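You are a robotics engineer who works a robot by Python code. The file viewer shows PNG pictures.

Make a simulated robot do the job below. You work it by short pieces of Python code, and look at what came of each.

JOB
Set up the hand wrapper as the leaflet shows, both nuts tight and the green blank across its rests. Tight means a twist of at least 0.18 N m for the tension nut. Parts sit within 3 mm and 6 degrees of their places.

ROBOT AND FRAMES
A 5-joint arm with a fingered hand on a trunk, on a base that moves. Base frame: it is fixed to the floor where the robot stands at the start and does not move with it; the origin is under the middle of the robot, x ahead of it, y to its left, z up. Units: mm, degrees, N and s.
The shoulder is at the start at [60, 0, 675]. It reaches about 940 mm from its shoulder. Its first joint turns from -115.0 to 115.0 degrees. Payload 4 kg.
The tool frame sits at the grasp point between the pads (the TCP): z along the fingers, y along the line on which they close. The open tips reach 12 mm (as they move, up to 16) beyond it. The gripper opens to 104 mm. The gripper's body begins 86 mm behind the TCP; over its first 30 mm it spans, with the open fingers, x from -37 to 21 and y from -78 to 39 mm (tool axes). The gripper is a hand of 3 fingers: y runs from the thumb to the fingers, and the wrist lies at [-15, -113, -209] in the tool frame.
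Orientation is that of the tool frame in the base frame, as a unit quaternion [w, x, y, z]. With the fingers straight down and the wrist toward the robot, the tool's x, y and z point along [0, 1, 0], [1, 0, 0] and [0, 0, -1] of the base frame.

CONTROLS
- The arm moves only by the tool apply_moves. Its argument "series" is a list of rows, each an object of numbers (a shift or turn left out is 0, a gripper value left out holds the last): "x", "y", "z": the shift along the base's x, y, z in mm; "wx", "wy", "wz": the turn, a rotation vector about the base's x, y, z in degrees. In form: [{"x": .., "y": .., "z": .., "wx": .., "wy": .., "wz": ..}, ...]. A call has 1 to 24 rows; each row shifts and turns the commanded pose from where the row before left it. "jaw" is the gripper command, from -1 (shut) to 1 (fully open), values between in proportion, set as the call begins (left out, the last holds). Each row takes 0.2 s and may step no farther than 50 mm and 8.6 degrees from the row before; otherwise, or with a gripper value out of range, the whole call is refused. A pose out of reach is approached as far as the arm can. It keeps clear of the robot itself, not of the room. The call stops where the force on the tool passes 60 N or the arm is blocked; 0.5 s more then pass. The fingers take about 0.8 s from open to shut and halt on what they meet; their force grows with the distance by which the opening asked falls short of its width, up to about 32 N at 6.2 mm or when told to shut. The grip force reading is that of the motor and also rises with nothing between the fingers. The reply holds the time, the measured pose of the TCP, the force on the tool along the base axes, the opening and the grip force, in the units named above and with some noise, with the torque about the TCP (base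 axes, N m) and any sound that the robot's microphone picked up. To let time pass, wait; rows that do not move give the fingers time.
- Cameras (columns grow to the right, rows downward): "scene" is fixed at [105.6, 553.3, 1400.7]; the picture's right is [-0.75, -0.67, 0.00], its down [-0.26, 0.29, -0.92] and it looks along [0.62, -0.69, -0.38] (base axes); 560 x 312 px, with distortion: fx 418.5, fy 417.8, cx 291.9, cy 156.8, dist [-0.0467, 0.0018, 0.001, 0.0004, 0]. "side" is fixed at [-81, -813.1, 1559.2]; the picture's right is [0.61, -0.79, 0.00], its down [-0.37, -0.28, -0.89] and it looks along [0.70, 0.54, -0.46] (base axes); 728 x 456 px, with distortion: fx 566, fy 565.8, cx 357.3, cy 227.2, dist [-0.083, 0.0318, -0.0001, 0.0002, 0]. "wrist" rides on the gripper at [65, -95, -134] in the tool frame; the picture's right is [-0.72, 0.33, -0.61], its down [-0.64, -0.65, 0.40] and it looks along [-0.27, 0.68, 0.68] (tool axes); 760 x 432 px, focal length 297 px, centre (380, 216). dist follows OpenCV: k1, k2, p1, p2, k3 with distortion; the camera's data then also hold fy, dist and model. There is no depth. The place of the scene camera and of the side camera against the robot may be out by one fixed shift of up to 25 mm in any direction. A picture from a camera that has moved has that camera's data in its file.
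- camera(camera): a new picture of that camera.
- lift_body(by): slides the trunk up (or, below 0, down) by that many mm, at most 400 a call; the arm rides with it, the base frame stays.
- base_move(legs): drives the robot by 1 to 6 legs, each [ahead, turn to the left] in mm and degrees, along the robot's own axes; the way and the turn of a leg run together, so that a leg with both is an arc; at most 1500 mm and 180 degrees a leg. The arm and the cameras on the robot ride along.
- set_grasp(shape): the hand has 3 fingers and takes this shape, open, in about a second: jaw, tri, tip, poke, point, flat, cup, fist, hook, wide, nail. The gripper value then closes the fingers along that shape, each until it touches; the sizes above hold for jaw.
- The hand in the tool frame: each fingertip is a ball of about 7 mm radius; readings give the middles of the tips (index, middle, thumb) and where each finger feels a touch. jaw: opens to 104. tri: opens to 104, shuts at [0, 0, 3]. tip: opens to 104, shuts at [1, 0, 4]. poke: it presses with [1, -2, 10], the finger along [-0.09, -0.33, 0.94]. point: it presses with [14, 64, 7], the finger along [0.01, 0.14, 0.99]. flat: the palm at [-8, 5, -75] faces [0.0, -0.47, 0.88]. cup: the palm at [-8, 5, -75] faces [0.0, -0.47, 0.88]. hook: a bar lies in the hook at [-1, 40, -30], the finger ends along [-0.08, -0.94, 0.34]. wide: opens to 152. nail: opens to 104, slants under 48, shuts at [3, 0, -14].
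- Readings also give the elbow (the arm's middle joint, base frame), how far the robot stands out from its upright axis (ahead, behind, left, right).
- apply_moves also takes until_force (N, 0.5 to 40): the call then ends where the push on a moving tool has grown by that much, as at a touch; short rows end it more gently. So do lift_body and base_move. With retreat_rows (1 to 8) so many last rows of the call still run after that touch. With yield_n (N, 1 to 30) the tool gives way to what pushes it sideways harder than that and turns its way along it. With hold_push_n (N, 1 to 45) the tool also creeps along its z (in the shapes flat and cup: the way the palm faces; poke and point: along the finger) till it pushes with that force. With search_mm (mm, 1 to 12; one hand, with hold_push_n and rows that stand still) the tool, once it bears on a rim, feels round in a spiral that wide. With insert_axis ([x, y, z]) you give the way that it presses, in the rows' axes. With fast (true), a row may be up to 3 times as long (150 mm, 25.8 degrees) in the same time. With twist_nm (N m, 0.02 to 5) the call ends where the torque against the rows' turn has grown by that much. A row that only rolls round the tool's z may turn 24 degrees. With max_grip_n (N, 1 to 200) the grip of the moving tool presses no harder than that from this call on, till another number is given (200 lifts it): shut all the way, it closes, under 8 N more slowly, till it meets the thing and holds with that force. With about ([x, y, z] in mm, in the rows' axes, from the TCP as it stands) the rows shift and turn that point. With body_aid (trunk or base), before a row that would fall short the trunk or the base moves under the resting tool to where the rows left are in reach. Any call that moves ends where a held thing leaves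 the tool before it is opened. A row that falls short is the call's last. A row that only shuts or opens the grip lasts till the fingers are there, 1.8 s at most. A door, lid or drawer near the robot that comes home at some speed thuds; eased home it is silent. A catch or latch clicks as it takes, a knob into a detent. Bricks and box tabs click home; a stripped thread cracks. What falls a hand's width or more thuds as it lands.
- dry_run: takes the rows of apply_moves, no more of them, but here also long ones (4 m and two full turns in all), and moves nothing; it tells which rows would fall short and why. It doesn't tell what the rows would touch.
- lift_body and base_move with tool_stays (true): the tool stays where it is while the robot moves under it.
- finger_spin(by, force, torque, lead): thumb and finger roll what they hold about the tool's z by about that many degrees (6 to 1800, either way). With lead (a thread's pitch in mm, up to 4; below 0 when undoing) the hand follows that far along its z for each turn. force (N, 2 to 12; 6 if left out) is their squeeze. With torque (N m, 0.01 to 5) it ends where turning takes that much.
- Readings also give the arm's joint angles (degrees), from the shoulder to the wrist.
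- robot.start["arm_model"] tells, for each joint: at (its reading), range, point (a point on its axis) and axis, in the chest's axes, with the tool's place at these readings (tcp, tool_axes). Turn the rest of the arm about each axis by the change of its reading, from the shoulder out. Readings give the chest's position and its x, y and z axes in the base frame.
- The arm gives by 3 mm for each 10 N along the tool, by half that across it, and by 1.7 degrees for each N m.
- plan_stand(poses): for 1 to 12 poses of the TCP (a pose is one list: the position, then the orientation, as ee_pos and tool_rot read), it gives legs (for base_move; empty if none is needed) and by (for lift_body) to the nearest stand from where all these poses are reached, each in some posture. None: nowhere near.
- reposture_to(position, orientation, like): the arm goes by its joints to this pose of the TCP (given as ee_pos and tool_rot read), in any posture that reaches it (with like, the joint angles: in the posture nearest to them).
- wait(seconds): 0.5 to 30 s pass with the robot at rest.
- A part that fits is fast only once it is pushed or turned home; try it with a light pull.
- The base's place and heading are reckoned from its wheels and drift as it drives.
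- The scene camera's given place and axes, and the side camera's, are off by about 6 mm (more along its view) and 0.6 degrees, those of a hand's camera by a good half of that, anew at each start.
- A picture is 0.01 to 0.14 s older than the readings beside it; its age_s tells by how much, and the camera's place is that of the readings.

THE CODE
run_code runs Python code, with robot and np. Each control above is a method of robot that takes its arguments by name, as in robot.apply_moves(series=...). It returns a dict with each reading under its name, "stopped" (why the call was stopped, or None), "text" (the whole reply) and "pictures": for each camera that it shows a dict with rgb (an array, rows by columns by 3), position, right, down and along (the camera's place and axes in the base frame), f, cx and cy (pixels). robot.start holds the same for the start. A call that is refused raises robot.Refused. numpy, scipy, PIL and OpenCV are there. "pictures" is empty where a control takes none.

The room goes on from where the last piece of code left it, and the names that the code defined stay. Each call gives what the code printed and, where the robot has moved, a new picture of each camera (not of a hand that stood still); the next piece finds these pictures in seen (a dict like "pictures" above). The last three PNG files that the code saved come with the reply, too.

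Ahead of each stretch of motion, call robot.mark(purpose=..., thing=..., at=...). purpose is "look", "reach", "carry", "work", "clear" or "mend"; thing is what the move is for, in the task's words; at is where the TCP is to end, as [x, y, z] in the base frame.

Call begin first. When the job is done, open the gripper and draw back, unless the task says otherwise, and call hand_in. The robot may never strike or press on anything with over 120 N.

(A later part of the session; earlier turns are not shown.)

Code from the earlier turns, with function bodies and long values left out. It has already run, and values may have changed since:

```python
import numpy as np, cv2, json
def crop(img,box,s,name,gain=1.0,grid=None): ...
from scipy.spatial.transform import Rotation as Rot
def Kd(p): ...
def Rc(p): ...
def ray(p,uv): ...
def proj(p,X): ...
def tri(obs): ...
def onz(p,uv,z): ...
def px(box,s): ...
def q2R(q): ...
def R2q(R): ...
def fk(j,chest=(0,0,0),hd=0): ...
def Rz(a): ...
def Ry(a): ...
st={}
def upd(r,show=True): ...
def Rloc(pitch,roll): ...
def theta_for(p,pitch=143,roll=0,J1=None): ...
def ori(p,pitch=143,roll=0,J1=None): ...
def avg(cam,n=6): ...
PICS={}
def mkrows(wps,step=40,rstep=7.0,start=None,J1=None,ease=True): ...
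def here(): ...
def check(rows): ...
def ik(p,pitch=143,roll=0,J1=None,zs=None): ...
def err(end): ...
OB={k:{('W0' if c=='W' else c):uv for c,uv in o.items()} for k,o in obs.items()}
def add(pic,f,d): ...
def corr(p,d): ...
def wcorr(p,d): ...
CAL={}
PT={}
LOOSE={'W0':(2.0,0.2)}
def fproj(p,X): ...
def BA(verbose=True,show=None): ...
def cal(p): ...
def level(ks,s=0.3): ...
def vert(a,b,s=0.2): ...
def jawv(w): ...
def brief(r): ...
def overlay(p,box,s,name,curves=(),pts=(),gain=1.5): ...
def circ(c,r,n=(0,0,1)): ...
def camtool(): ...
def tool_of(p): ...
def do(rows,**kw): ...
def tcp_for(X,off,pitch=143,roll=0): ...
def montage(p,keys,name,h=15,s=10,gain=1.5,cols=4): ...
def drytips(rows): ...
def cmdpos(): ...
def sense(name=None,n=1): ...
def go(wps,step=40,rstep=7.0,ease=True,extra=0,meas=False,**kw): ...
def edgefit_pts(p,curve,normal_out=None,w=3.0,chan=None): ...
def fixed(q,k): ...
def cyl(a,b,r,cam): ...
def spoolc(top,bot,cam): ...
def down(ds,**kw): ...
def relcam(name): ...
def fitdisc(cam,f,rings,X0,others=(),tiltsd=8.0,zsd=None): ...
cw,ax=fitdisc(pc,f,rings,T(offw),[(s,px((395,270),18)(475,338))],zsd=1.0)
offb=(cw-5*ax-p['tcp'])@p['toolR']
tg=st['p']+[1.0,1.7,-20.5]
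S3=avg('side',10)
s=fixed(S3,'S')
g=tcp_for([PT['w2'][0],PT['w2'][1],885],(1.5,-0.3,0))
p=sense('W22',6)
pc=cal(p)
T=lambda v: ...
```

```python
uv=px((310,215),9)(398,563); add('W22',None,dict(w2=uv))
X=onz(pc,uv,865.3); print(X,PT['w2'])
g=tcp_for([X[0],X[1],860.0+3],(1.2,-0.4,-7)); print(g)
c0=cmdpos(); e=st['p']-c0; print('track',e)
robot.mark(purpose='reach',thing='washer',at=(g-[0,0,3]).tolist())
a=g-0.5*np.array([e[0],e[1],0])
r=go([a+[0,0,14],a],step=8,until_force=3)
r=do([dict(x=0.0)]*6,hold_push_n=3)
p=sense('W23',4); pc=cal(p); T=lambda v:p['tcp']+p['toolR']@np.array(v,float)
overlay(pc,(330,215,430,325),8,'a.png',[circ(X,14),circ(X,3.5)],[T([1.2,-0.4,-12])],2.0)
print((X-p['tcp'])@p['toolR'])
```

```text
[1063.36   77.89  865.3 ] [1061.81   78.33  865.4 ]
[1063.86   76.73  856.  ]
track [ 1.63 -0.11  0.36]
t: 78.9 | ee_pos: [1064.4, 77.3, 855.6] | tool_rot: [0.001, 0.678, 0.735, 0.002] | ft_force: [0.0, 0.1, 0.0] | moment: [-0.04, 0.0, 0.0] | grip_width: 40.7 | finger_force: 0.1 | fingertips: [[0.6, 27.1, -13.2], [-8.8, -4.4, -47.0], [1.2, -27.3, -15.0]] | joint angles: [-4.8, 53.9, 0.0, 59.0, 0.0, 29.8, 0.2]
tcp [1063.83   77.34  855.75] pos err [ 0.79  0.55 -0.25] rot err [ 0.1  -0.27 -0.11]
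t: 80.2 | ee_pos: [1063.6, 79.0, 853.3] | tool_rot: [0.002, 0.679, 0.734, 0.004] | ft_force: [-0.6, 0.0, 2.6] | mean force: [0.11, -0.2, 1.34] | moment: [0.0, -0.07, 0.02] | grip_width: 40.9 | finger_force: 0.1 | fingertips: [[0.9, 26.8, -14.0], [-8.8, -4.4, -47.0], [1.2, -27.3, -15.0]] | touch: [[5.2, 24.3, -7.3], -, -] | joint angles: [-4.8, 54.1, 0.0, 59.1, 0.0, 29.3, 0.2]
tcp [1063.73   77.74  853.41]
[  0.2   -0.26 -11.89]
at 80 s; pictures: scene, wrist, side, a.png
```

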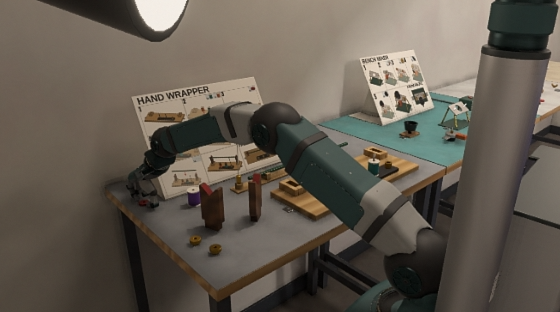

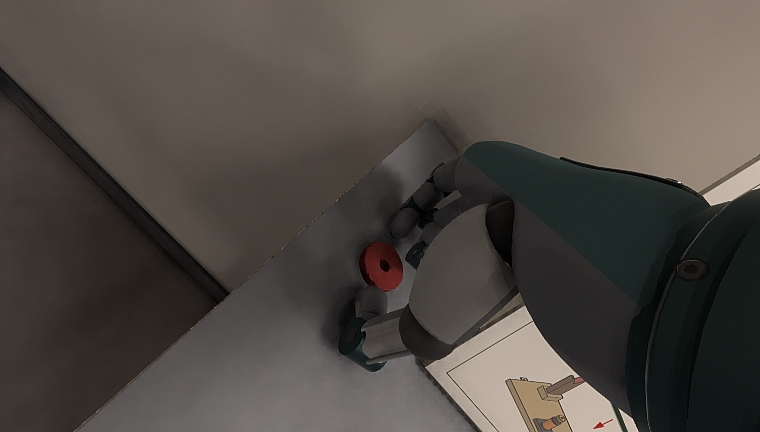

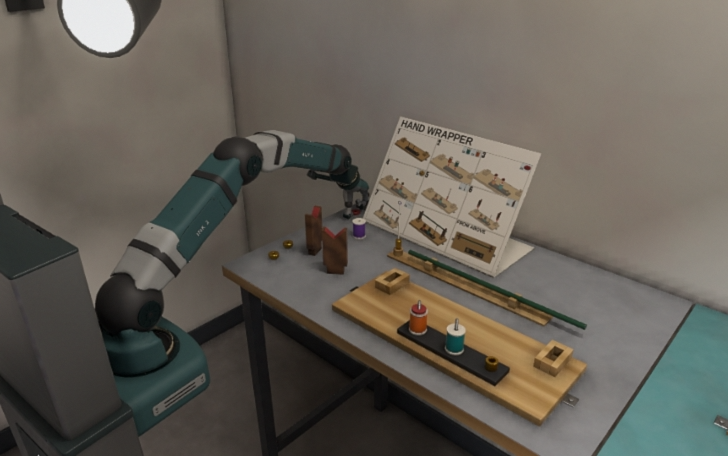

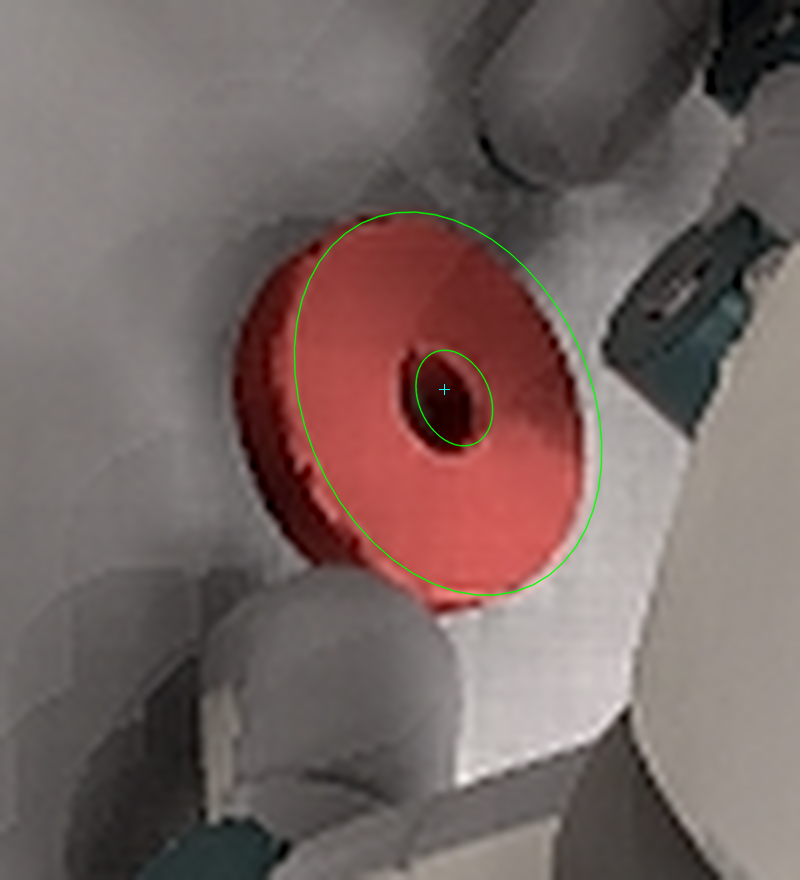

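```python
r=do([dict(x=0.0)]*3,jaw=-1,max_grip_n=5,hold_push_n=3)
assert 17<r['grip_width']<28
robot.mark(purpose='carry',thing='washer',at=[1060,78,886])
r=do([dict(z=8.0)]*2+[dict(z=8.0,x=-1.5)]*2)
p=sense('W24',4); pc=cal(p); T=lambda v:p['tcp']+p['toolR']@np.array(v,float)
overlay(pc,(330,215,430,315),9,'a.png',[circ(T(offb),14),circ(T(offb-[0,0,5]),3.6),circ(T(offb-[0,0,5]),14)],[],2.0)
```

```text
t: 81.5 | ee_pos: [1063.9, 78.2, 852.9] | tool_rot: [0.001, 0.678, 0.735, 0.002] | ft_force: [-0.4, -0.8, 3.0] | mean force: [-0.07, -0.04, 2.65] | moment: [-0.04, -0.01, 0.0] | grip_width: 24.8 | finger_force: 5.0 | fingertips: [[3.1, 18.3, -13.3], [-9.0, -4.1, -49.1], [1.8, -21.0, -15.0]] | touch: [[3.7, 14.6, -11.4], -, [1.1, -17.4, -11.2]] | joint angles: [-4.8, 54.2, 0.0, 59.1, 0.0, 29.4, 0.2]
tcp [1063.54   77.27  852.41]
t: 82.8 | ee_pos: [1060.6, 77.8, 883.0] | tool_rot: [0.001, 0.678, 0.735, 0.002] | ft_force: [-0.6, 0.7, 0.4] | moment: [0.01, 0.01, -0.03] | grip_width: 22.8 | finger_force: 4.8 | fingertips: [[1.7, 18.1, -13.9], [-9.0, -3.1, -56.5], [2.2, -19.9, -14.8]] | touch: [[1.1, 12.7, -11.5], -, [1.4, -15.8, -11.3]] | joint angles: [-4.8, 51.5, 0.0, 59.0, 0.0, 32.2, 0.3]
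tcp [1060.52   77.75  882.58]
at 83 s; pictures: scene, wrist, side, a.png
```

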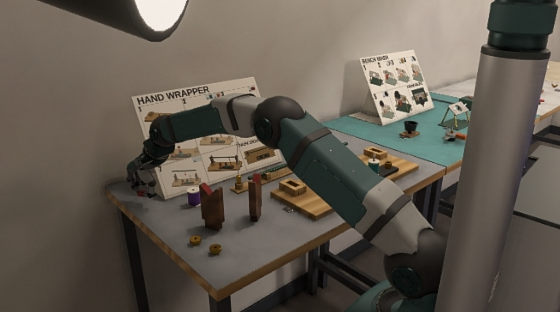

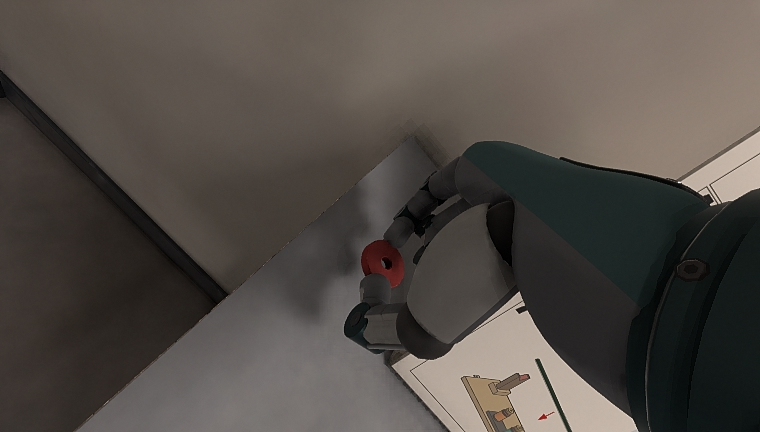

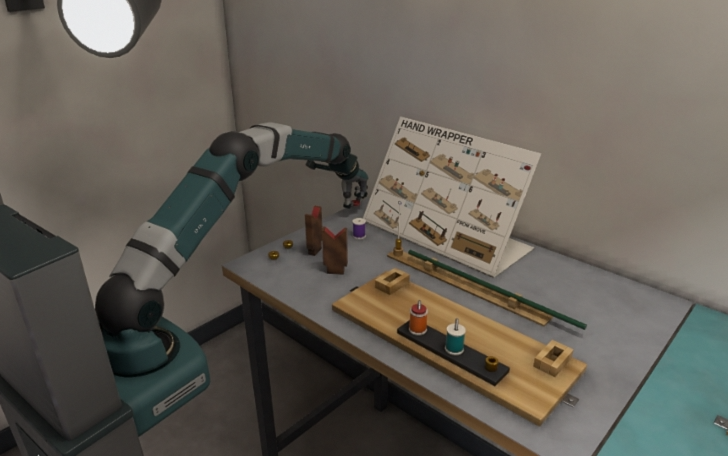

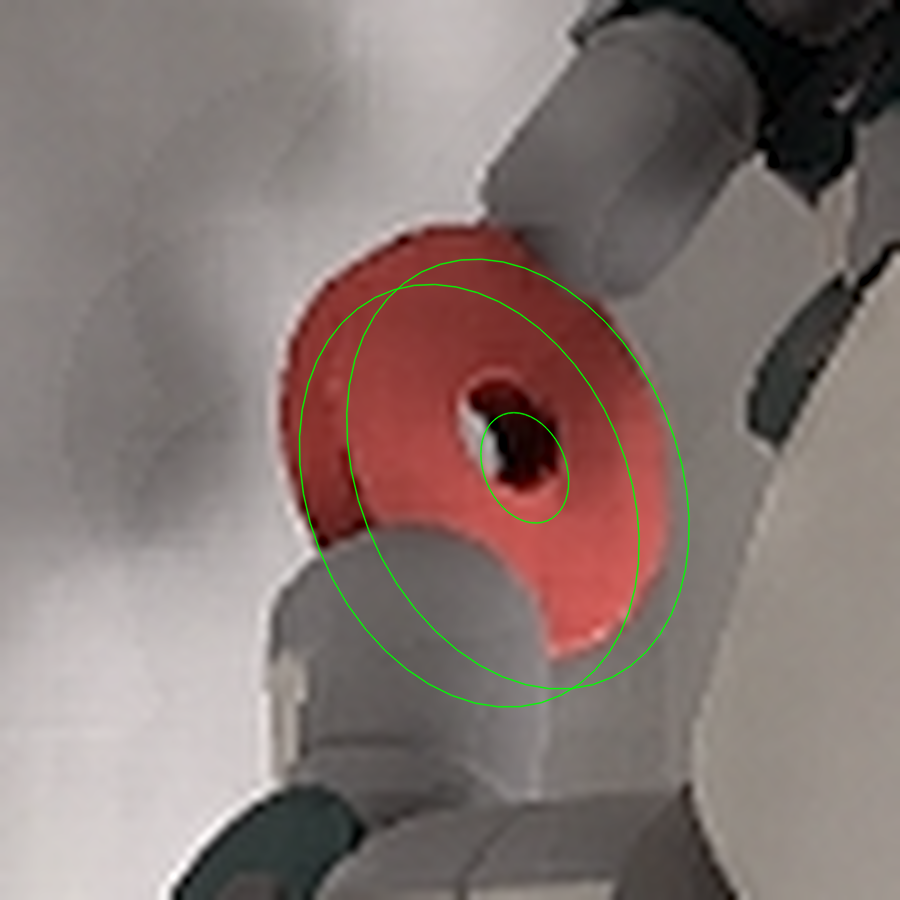

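```python
Xw=onz(pc,px((330,215),9)(508,434),p['tcp'][2]+12); ow=(Xw-p['tcp'])@p['toolR']; print(ow)
g=tcp_for(PT['pin2']+[0,0,24],ow+[0,0,5]); print(g)
robot.mark(purpose='carry',thing='washer',at=g.tolist())
go([(985,76,960),(865,-30,1020),(740,-310,1015),g],step=34)
p=sense('W25',8); pc=cal(p); T=lambda v:p['tcp']+p['toolR']@np.array(v,float)
overlay(pc,(310,215,430,325),10,'a.png',[circ(PT['pin2'],3)],[],1.8)
S3=avg('side',10); s=fixed(S3,'S')
overlay(s,(435,288,485,338),18,'b.png',[circ(T(ow),14),circ(T(ow+[0,0,5]),14)],[PT['pin2']],1.5)
put=montage(pc,['pin1','plBL','plFL','blankR','trFR'],'c.png',h=15,s=10,gain=1.0,cols=5)
```

```text
[  0.8    0.29 -12.  ]
[ 672.18 -452.34  974.07]
t: 88.7 | ee_pos: [670.8, -452.8, 974.1] | tool_rot: [-0.003, 0.949, 0.317, -0.003] | ft_force: [-1.1, -0.3, 0.0] | moment: [0.0, -0.02, 0.0] | grip_width: 21.9 | finger_force: 5.2 | fingertips: [[3.7, 17.7, -14.0], [-9.0, -3.1, -56.5], [0.7, -20.4, -14.2]] | touch: [[0.6, 12.7, -9.0], -, [-0.4, -15.0, -10.8]] | joint angles: [53.3, 16.5, 0.0, 100.9, 0.0, 25.9, -0.3]
tcp [ 671.14 -453.55  974.48] pos err [-1.03 -1.21  0.41] rot err [0.14 0.37 0.12]
at 89 s; pictures: scene, wrist, side, a.png, b.png, c.png
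```

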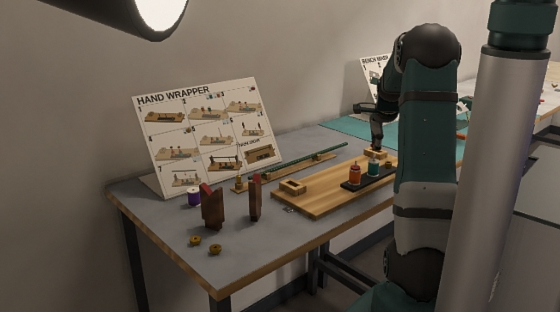

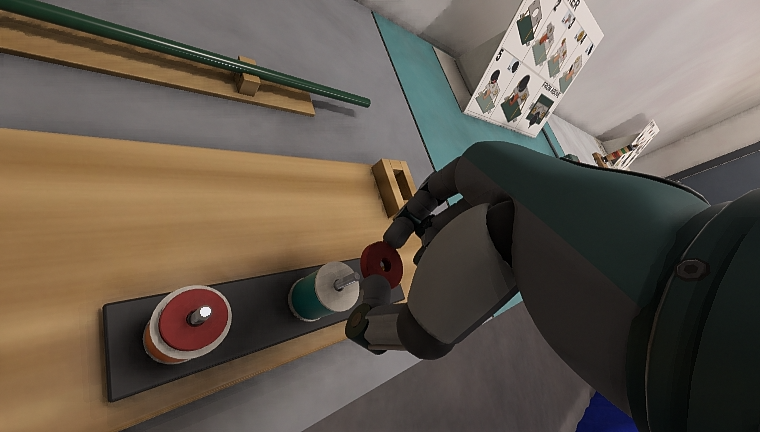

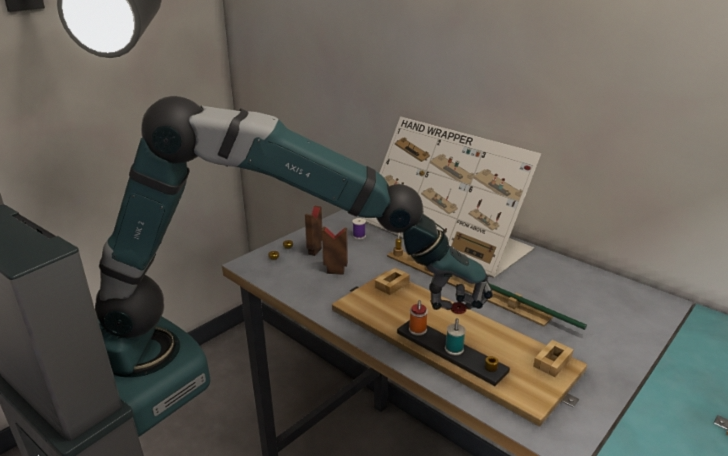

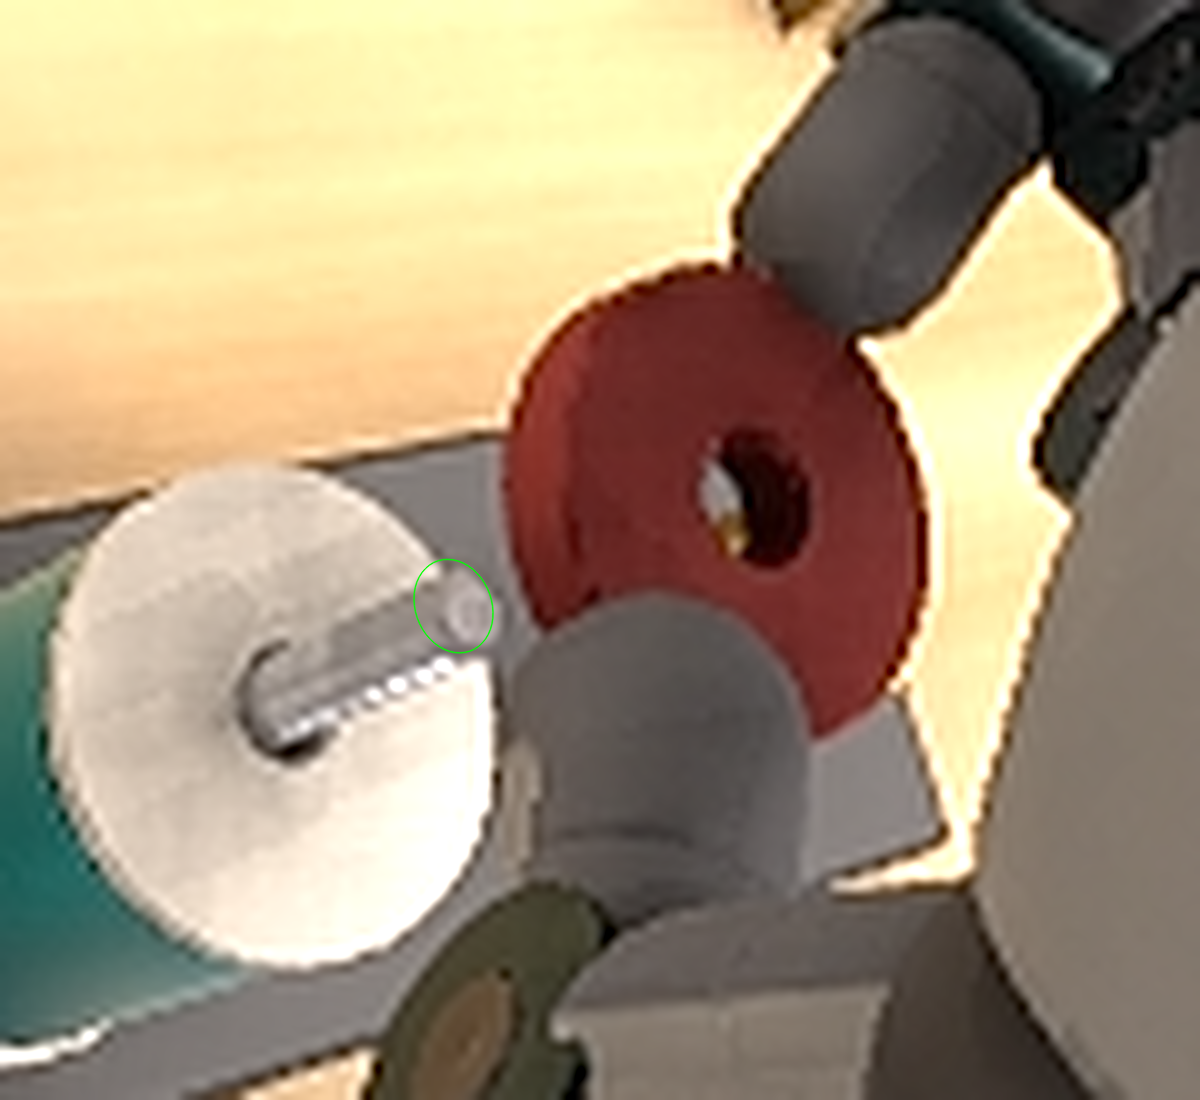

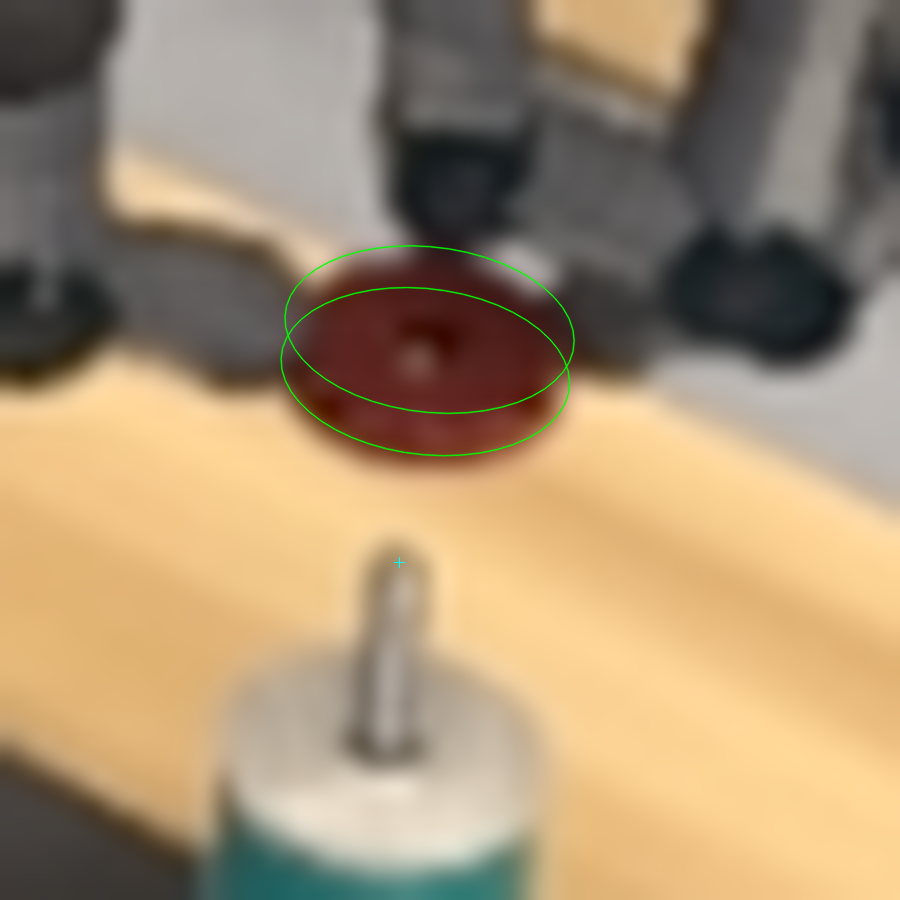

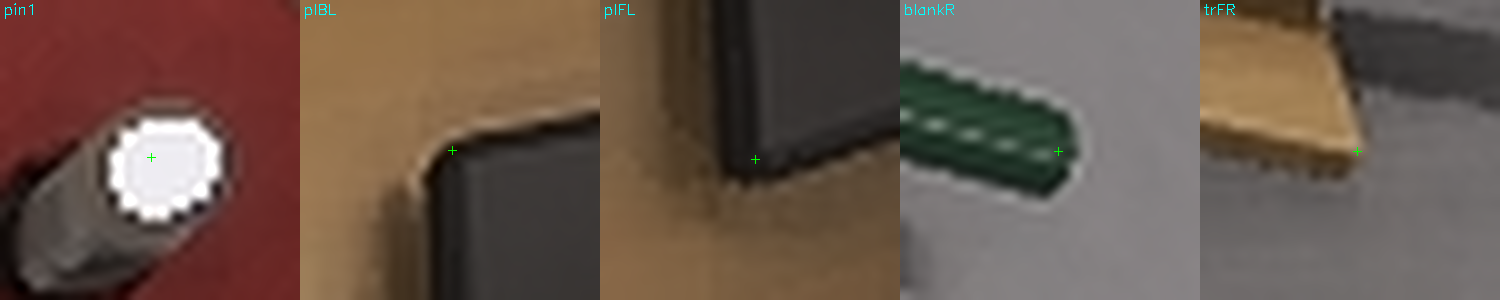

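```python
f=px((310,215),10)
put('W25',pin1=(165,166),plBL=(467,160),plFL=(761,165),blankR=(1066,156),trFR=(1364,155)); add('W25',f,dict(pin2=(466,612)))
rings=[(14,0,[(670,268),(715,262),(860,350),(905,430),(928,520),(922,620),(885,700),(830,737),(578,400),(567,480),(585,570)]),(14,5,[(560,325),(518,400),(503,470),(510,550),(535,620)]),(3.6,0,[(700,470),(735,428),(785,445),(810,500),(765,568),(725,550)]),(3.6,5,[(738,485),(752,530)])]
cw,ax=fitdisc(pc,f,rings,T(ow+[0,0,0.5]),[(s,px((435,288),18)(432,341))],zsd=1.0)
print(cw,(cw-p['tcp'])@p['toolR'],ax)
pinw=onz(pc,f(466,612),PT['pin2'][2]); d=pinw-(cw-5*ax); print('pin',pinw,'delta',d)
offb2=(cw-5*ax-p['tcp'])@p['toolR']
tg=st['p']+d+[0,-0.2,3]
robot.mark(purpose='carry',thing='washer',at=[tg[0],tg[1],931])
r=go([tg+[0,0,8],tg],step=7,meas=True)
p=sense('W26',8); pc=cal(p); T=lambda v:p['tcp']+p['toolR']@np.array(v,float)
print(T(offb2)-pinw)
overlay(pc,(320,225,420,310),11,'a.png',[circ(T(offb2),14),circ(T(offb2),3.6),circ(T(offb2-[0,0,5]),14)]+cyl(pinw,pinw-[0,0,22.3],3,pc)+[circ(pinw-[0,0,22.3],3)],[],1.6)
S3=avg('side',10); s=fixed(S3,'S')
overlay(s,(438,298,478,338),20,'b.png',[circ(T(offb2),14),circ(T(offb2-[0,0,5]),14)]+cyl(PT['pin2'],PT['pin2']-[0,0,22.3],3,s),[T(offb2-[0,0,5])],1.5)
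```

```text
fit [ 671.43 -453.41  985.23    1.03   -4.27] sd [0.14 0.34 0.36 0.67 1.43] rms 1.4126653705403764
[ 671.43 -453.41  985.23] [  0.27  -0.   -10.75] [-0.07 -0.02  1.  ]
pin [ 672.33 -452.84  957.07] delta [  0.53   0.48 -23.17]
t: 89.8 | ee_pos: [671.2, -452.0, 952.6] | tool_rot: [0.003, 0.948, 0.317, -0.001] | ft_force: [-0.1, 0.6, 0.1] | moment: [-0.02, -0.02, -0.01] | grip_width: 21.9 | finger_force: 4.9 | fingertips: [[3.7, 17.7, -14.0], [-9.0, -3.1, -56.5], [0.7, -20.4, -14.2]] | touch: [[1.0, 12.4, -8.8], -, [-0.7, -14.3, -9.9]] | joint angles: [53.2, 17.6, 0.0, 103.0, 0.0, 22.3, -0.2]
tcp [ 672.01 -452.4   952.96] pos err [ 0.34  0.87 -1.36] rot err [-0.27  0.03  0.25]
[0.3  0.72 1.65]
at 90 s; pictures: scene, wrist, side, a.png, b.png
```

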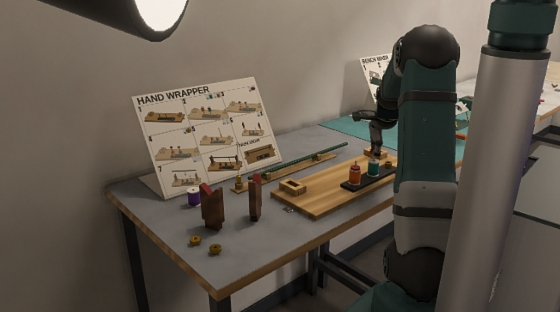

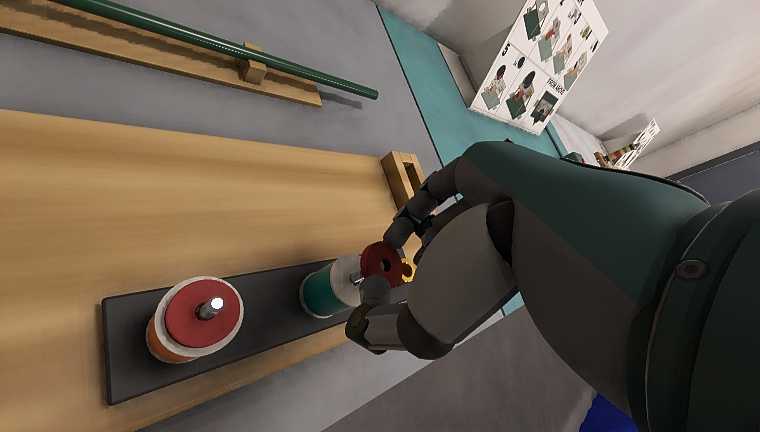

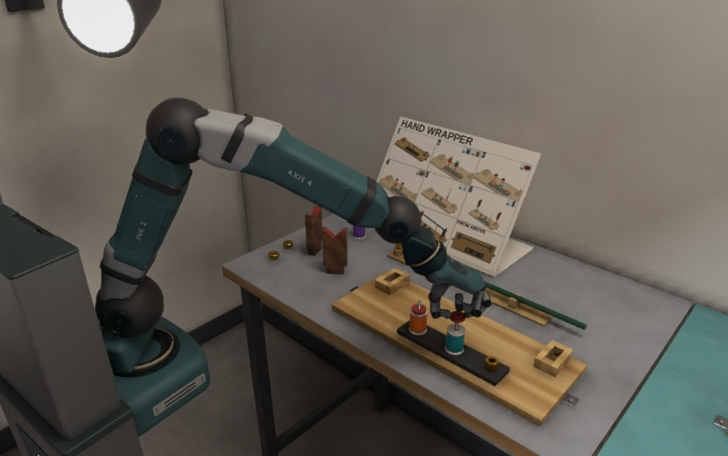

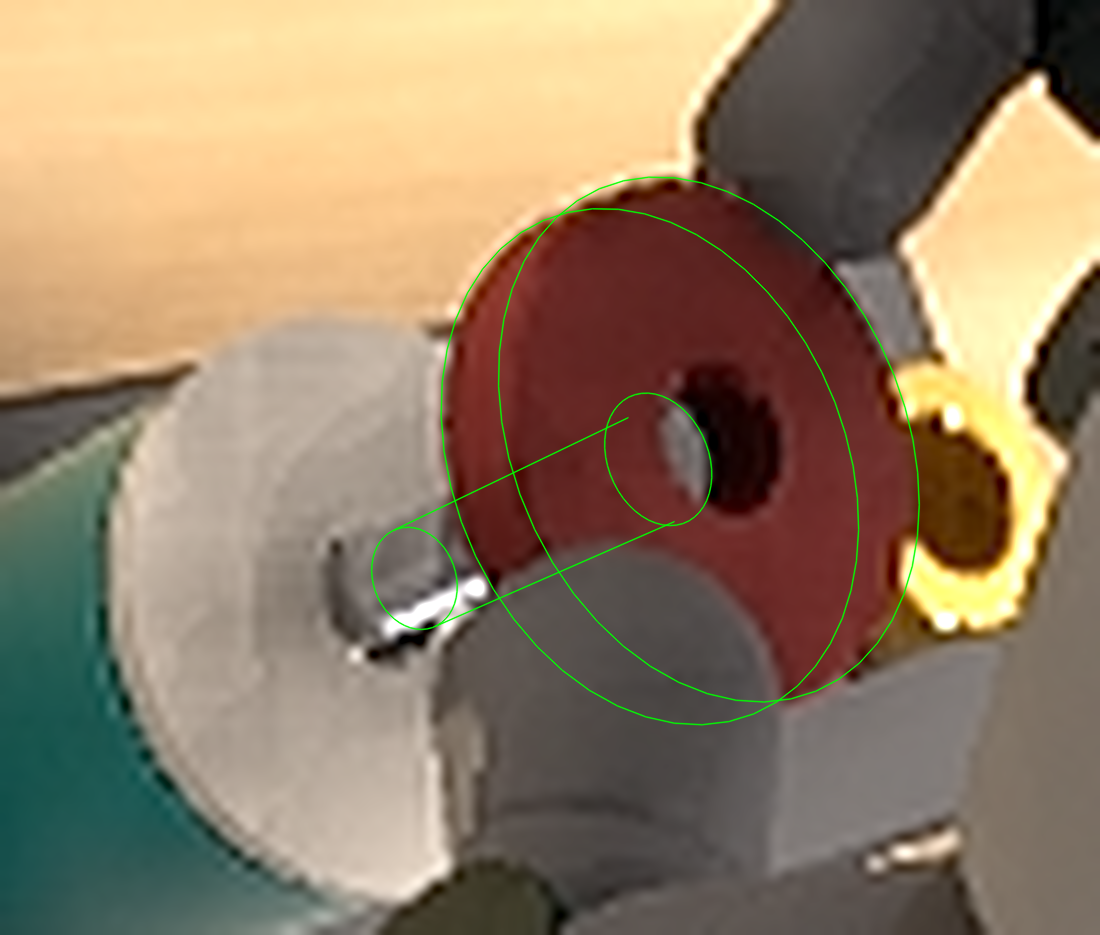

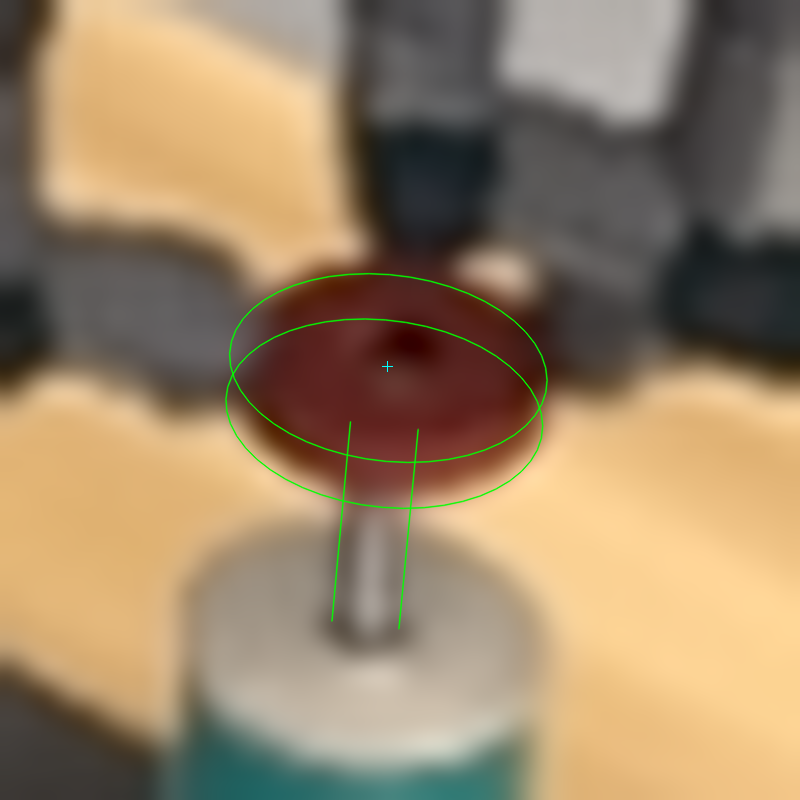

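```python
put=montage(pc,['pin1','plBL','plFL','blankR','trFR','sock'],'c.png',h=15,s=10,gain=1.0,cols=3)
crop(p['f32'],(290,245,370,325),12,'a.png',1.5,10)
```

```text
at 90 s; pictures: c.png, a.png
```

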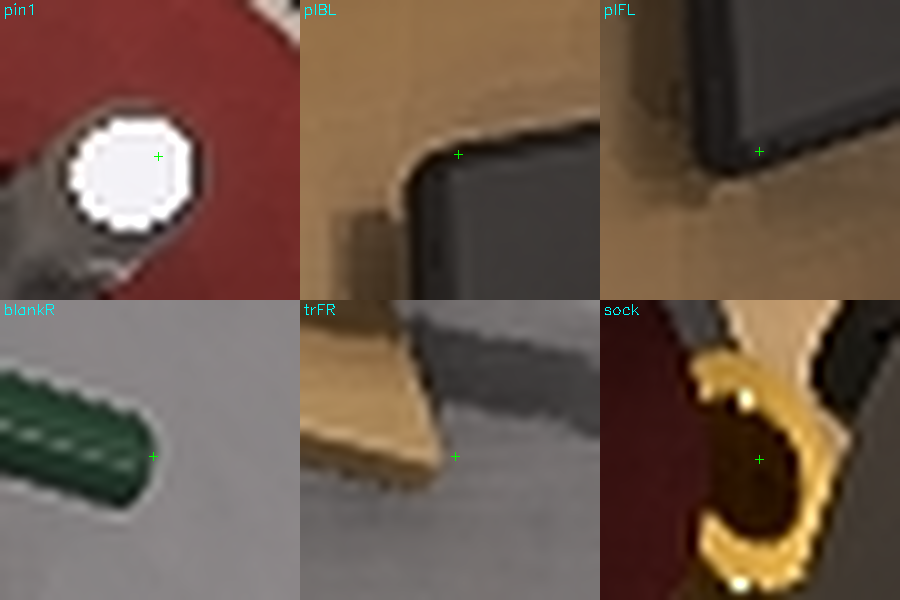

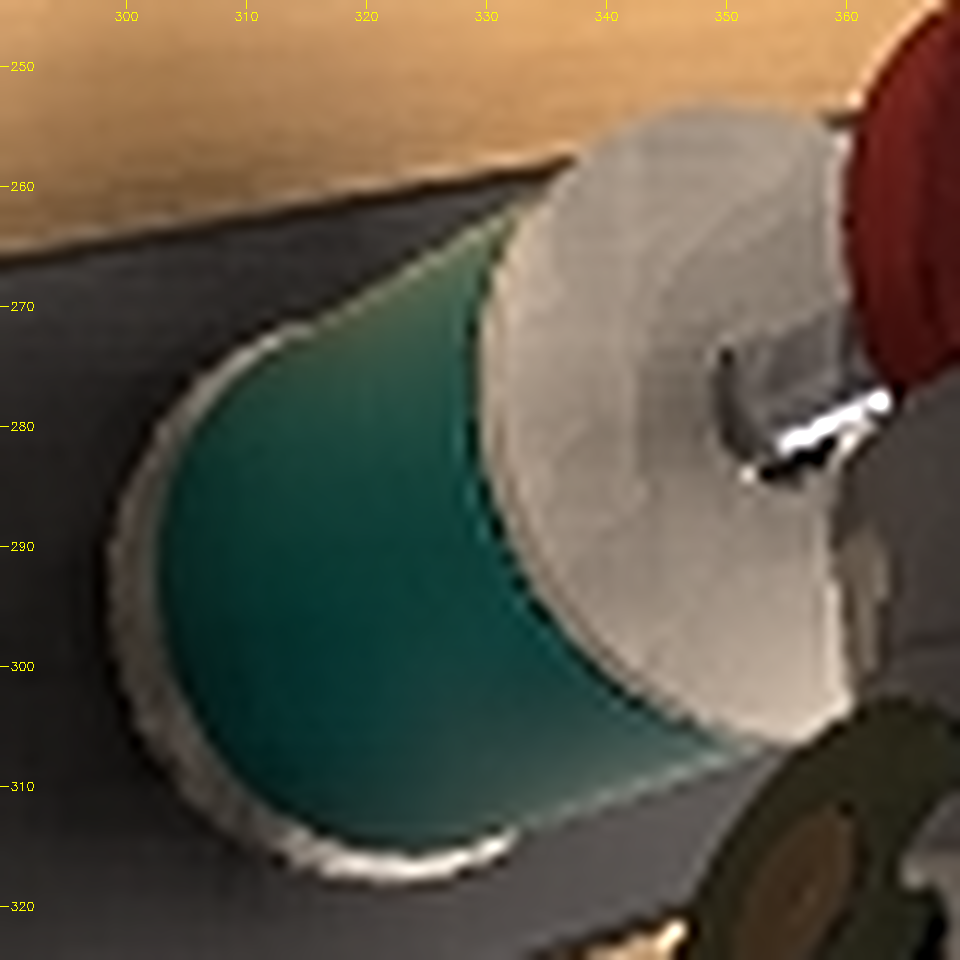

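```python
put('W26',pin1=(131,174),plBL=(447,166),plFL=(739,160),blankR=(140,461),trFR=(442,463),sock=(748,475)); add('W26',px((290,245),12),dict(pin2s=(783,405)))
for k in ('W25','W26'): LOOSE[k]=(0.8,0.25)
BA(show=['W25','W26','pin1','pin2','sock'])
for k in ('W13','W14','W19','W20','W25','W26'):
    q=PICS[k]; print(k,'raw-fused',q['raw'][0]-q['position'],np.degrees(Rot.from_matrix(q['raw'][1]@Rc(q).T).as_rotvec()))
q=robot.camera(camera='wrist')['pictures']['wrist']; print(tool_of(q)[0],q['position']-PICS['W26']['raw'][0],st['p'],cmdpos())
```

```text
shift [-0.03  1.45 11.53] S [ 0.67  1.56  2.32 -0.02 -0.26  0.4 ] C [-0.32 -1.99 -6.94 -0.02  0.38 -0.4 ]
wrist [-0.67  0.7  -3.65 -0.21 -0.04 -0.25 -0.47 -0.57] sd [1.53 1.44 1.87 0.1  0.09 0.08] cost 68.44593016300229
W25 [ 0.35  0.26 -0.47  0.02 -0.04  0.07]
W26 [ 0.11 -0.54  1.24 -0.02  0.   -0.03]
pin1 [ 681.56 -368.33  957.16] sd [1.14 1.1  2.35] {}
pin2 [ 673.16 -452.49  957.19] sd [1.21 1.19 2.36] {}
sock [ 664.73 -529.33  907.94] sd [1.32 1.33 2.43] {}
mortR [ 758.18 -609.88  899.28] sd [1.61 1.5  2.49] {'S': [-0.1, 1.3]}
W13 raw-fused [-0.09 -0.25  0.2 ] [ 0.01  0.08 -0.06]
W14 raw-fused [-0.27 -0.63  0.6 ] [-0.02  0.05 -0.06]
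W19 raw-fused [-0.61 -0.48  0.69] [ 0.04  0.02 -0.03]
W20 raw-fused [-0.45 -0.47  1.25] [-0.04  0.09 -0.06]
W25 raw-fused [ 0.25 -0.56  0.22] [-0.08 -0.06 -0.03]
W26 raw-fused [ 0.07 -0.06  0.78] [-0.02  0.03  0.  ]
[ 672.02 -452.51  953.78] [0. 0. 0.] [ 672.01 -452.4   952.96] [ 672.51 -452.35  953.64]
at 90 s; pictures: scene, wrist, side
```

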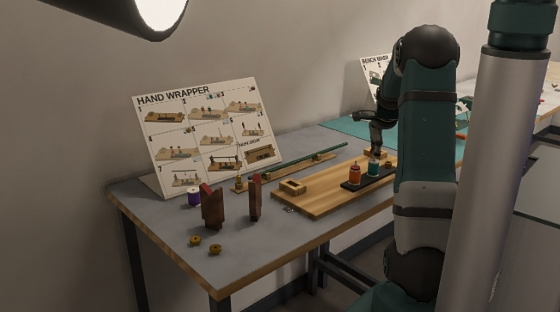

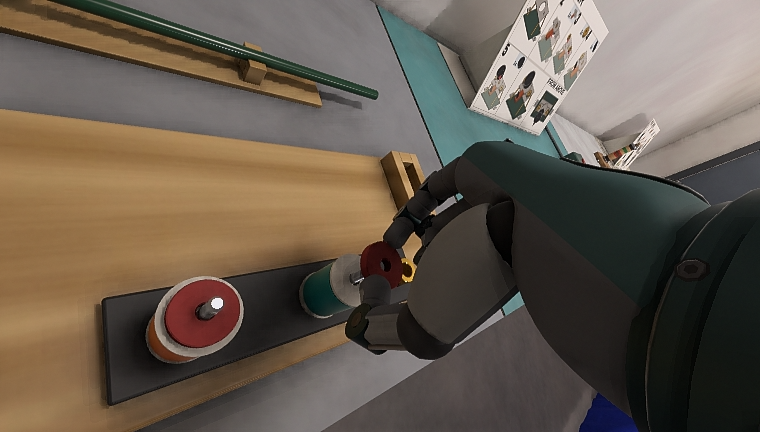

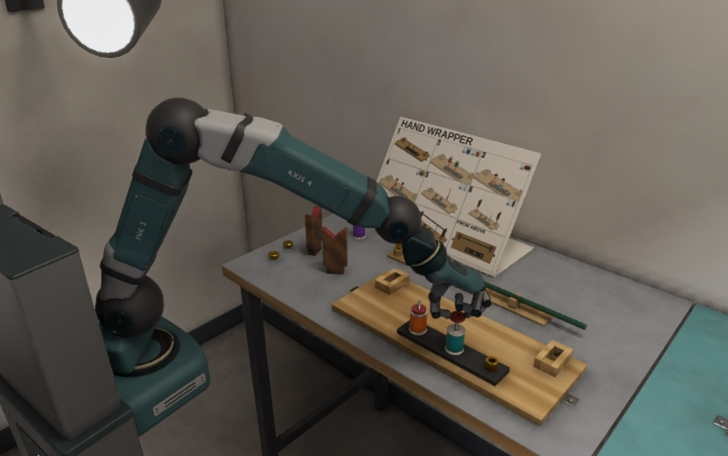

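```python
f=px((310,215),10)
cw25,ax=fitdisc(CAL['W25'],f,rings,cw,[(CAL['S'],px((435,288),18)(432,341))],zsd=1.0)
cw26,ax=fitdisc(CAL['W26'],f,rings,cw-[0,0,20],[(CAL['S'],px((438,298),20)(402,350))],zsd=1.0)
print(cw25-5*ax-PT['pin2'],cw26-5*ax-PT['pin2'],ax)
print((cw25-CAL['W25']['position'])@Rc(CAL['W25']),(cw26-CAL['W26']['position'])@Rc(CAL['W26']))
```

```text
fit [ 672.25 -453.53  984.84    0.99   -4.28] sd [0.14 0.33 0.35 0.67 1.43] rms 1.3999740333697044
fit [ 672.48 -452.86  965.48    0.75   -4.72] sd [0.14 0.45 0.47 0.68 1.43] rms 1.4367581356341845
[-0.5  -0.98 22.66] [-0.27 -0.31  3.3 ] [-0.08 -0.01  1.  ]
[  3.15  27.92 169.68] [  3.15  27.84 169.18]
at 90 s; pictures: none, as the robot has not moved
```

```python
r=do([dict(x=0.1,y=0.15,z=-1.2)]*2+[dict(z=-1.2)]*5+[dict(z=-3.0)]*4+[dict(z=-1.5)]*2,until_force=2)
p=sense('W27',4); pc=cal(p); T=lambda v:p['tcp']+p['toolR']@np.array(v,float)
overlay(pc,(320,225,420,310),9,'a.png',[circ(T(offb2),14),circ(T(offb2-[0,0,5]),14)],[],1.6)
```

```text
t: 91.2 | ee_pos: [672.5, -451.8, 951.9] | tool_rot: [0.003, 0.948, 0.317, -0.001] | ft_force: [-0.4, 1.1, -0.2] | moment: [-0.01, 0.0, 0.0] | grip_width: 22.2 | finger_force: 5.2 | fingertips: [[3.7, 17.7, -14.0], [-9.0, -3.1, -56.5], [1.8, -19.0, -15.5]] | touch: [[1.2, 13.4, -9.3], -, [0.5, -14.8, -9.9]] | joint angles: [53.2, 17.8, 0.0, 103.2, 0.0, 21.8, -0.2] | stopped in row 4: the force on the tool changed by as much as was asked; the commanded pose now lies on the row's line, as far along as the tool got
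tcp [ 671.54 -452.34  951.54]
at 91 s; pictures: scene, wrist, side, a.png
```

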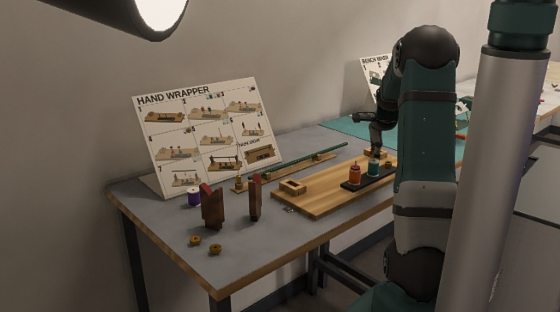

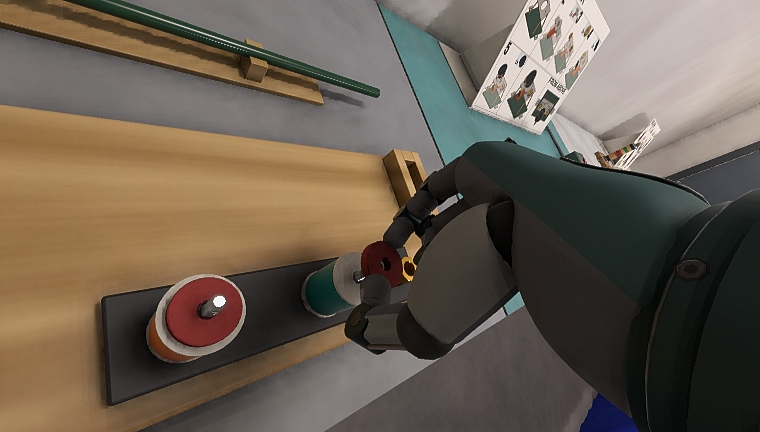

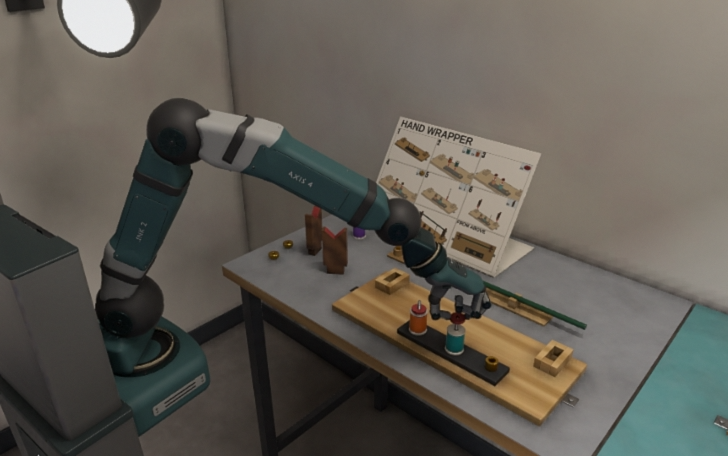

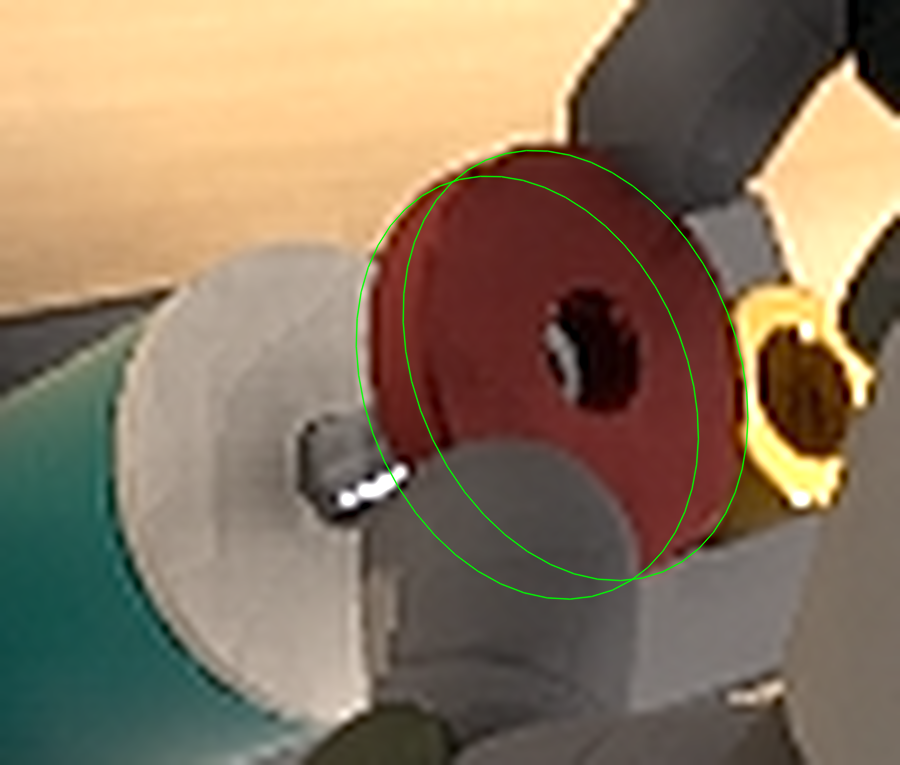

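```python
def track(a,b,keys=None,win=15):
    A=cv2.cvtColor(PICS[a]['rgb'],cv2.COLOR_RGB2GRAY); B=cv2.cvtColor(PICS[b]['rgb'],cv2.COLOR_RGB2GRAY)
    B=np.clip(B.astype(np.float32)*A.mean()/B.mean(),0,255).astype(np.uint8)
    ks=[k for k in OB if a in OB[k] and (keys is None or k in keys)]
    p0=np.array([OB[k][a] for k in ks],np.float32)
    g0=np.array([fproj(cal(PICS[b]),PT[k])+(OB[k][a]-fproj(cal(PICS[a]),PT[k])) for k in ks],np.float32)
    p1,ok,e=cv2.calcOpticalFlowPyrLK(A,B,p0.reshape(-1,1,2),g0.reshape(-1,1,2).copy(),winSize=(win,win),maxLevel=0,flags=cv2.OPTFLOW_USE_INITIAL_FLOW,criteria=(3,50,0.001))
    for k,u,g_,o,ee in zip(ks,p1[:,0],g0,ok[:,0],e[:,0]):
        print(k,u-g_,o,round(float(ee),1))
        if o: OB[k][b]=tuple(map(float,u))
p=sense('W27',10); LOOSE['W27']=(0.8,0.2)
track('W26','W27',['pin1','plBL','plFL','blankR','trFR'])
BA(show=['W27','pin2'])
overlay(fixed(p,'W27'),(340,230,420,305),14,'a.png',[circ(PT['pin2'],3),circ(PT['pin2']-[0,0,22.3],3)],[],2.2)
S3=avg('side',12); s=fixed(S3,'S')
overlay(s,(438,298,478,338),20,'b.png',cyl(PT['pin2'],PT['pin2']-[0,0,22.3],3,s),[PT['pin2']],1.7)
```

```text
pin1 [1.32 0.09] 1 5.9
blankR [ 1.17 -0.92] 1 2.6
plFL [-0.03  1.39] 1 2.2
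plBL [-0.23  0.07] 1 3.3
trFR [ 1.09 -1.09] 1 4.5
shift [-0.03  1.66 11.59] S [ 0.61  1.5   2.57 -0.03 -0.25  0.4 ] C [-0.24 -1.98 -6.7  -0.01  0.38 -0.41]
wrist [-0.71  0.68 -3.7  -0.22 -0.04 -0.25 -0.47 -0.57] sd [1.53 1.44 1.86 0.1  0.09 0.08] cost 69.7027307406245
W27 [ 0.53 -0.66 -0.51  0.02  0.03 -0.05]
pin2 [ 673.1  -452.3   957.31] sd [1.2  1.18 2.36] {}
mortR [ 758.1  -609.66  899.39] sd [1.6  1.49 2.49] {'S': [-0.1, 1.3]}
at 91 s; pictures: a.png, b.png
```

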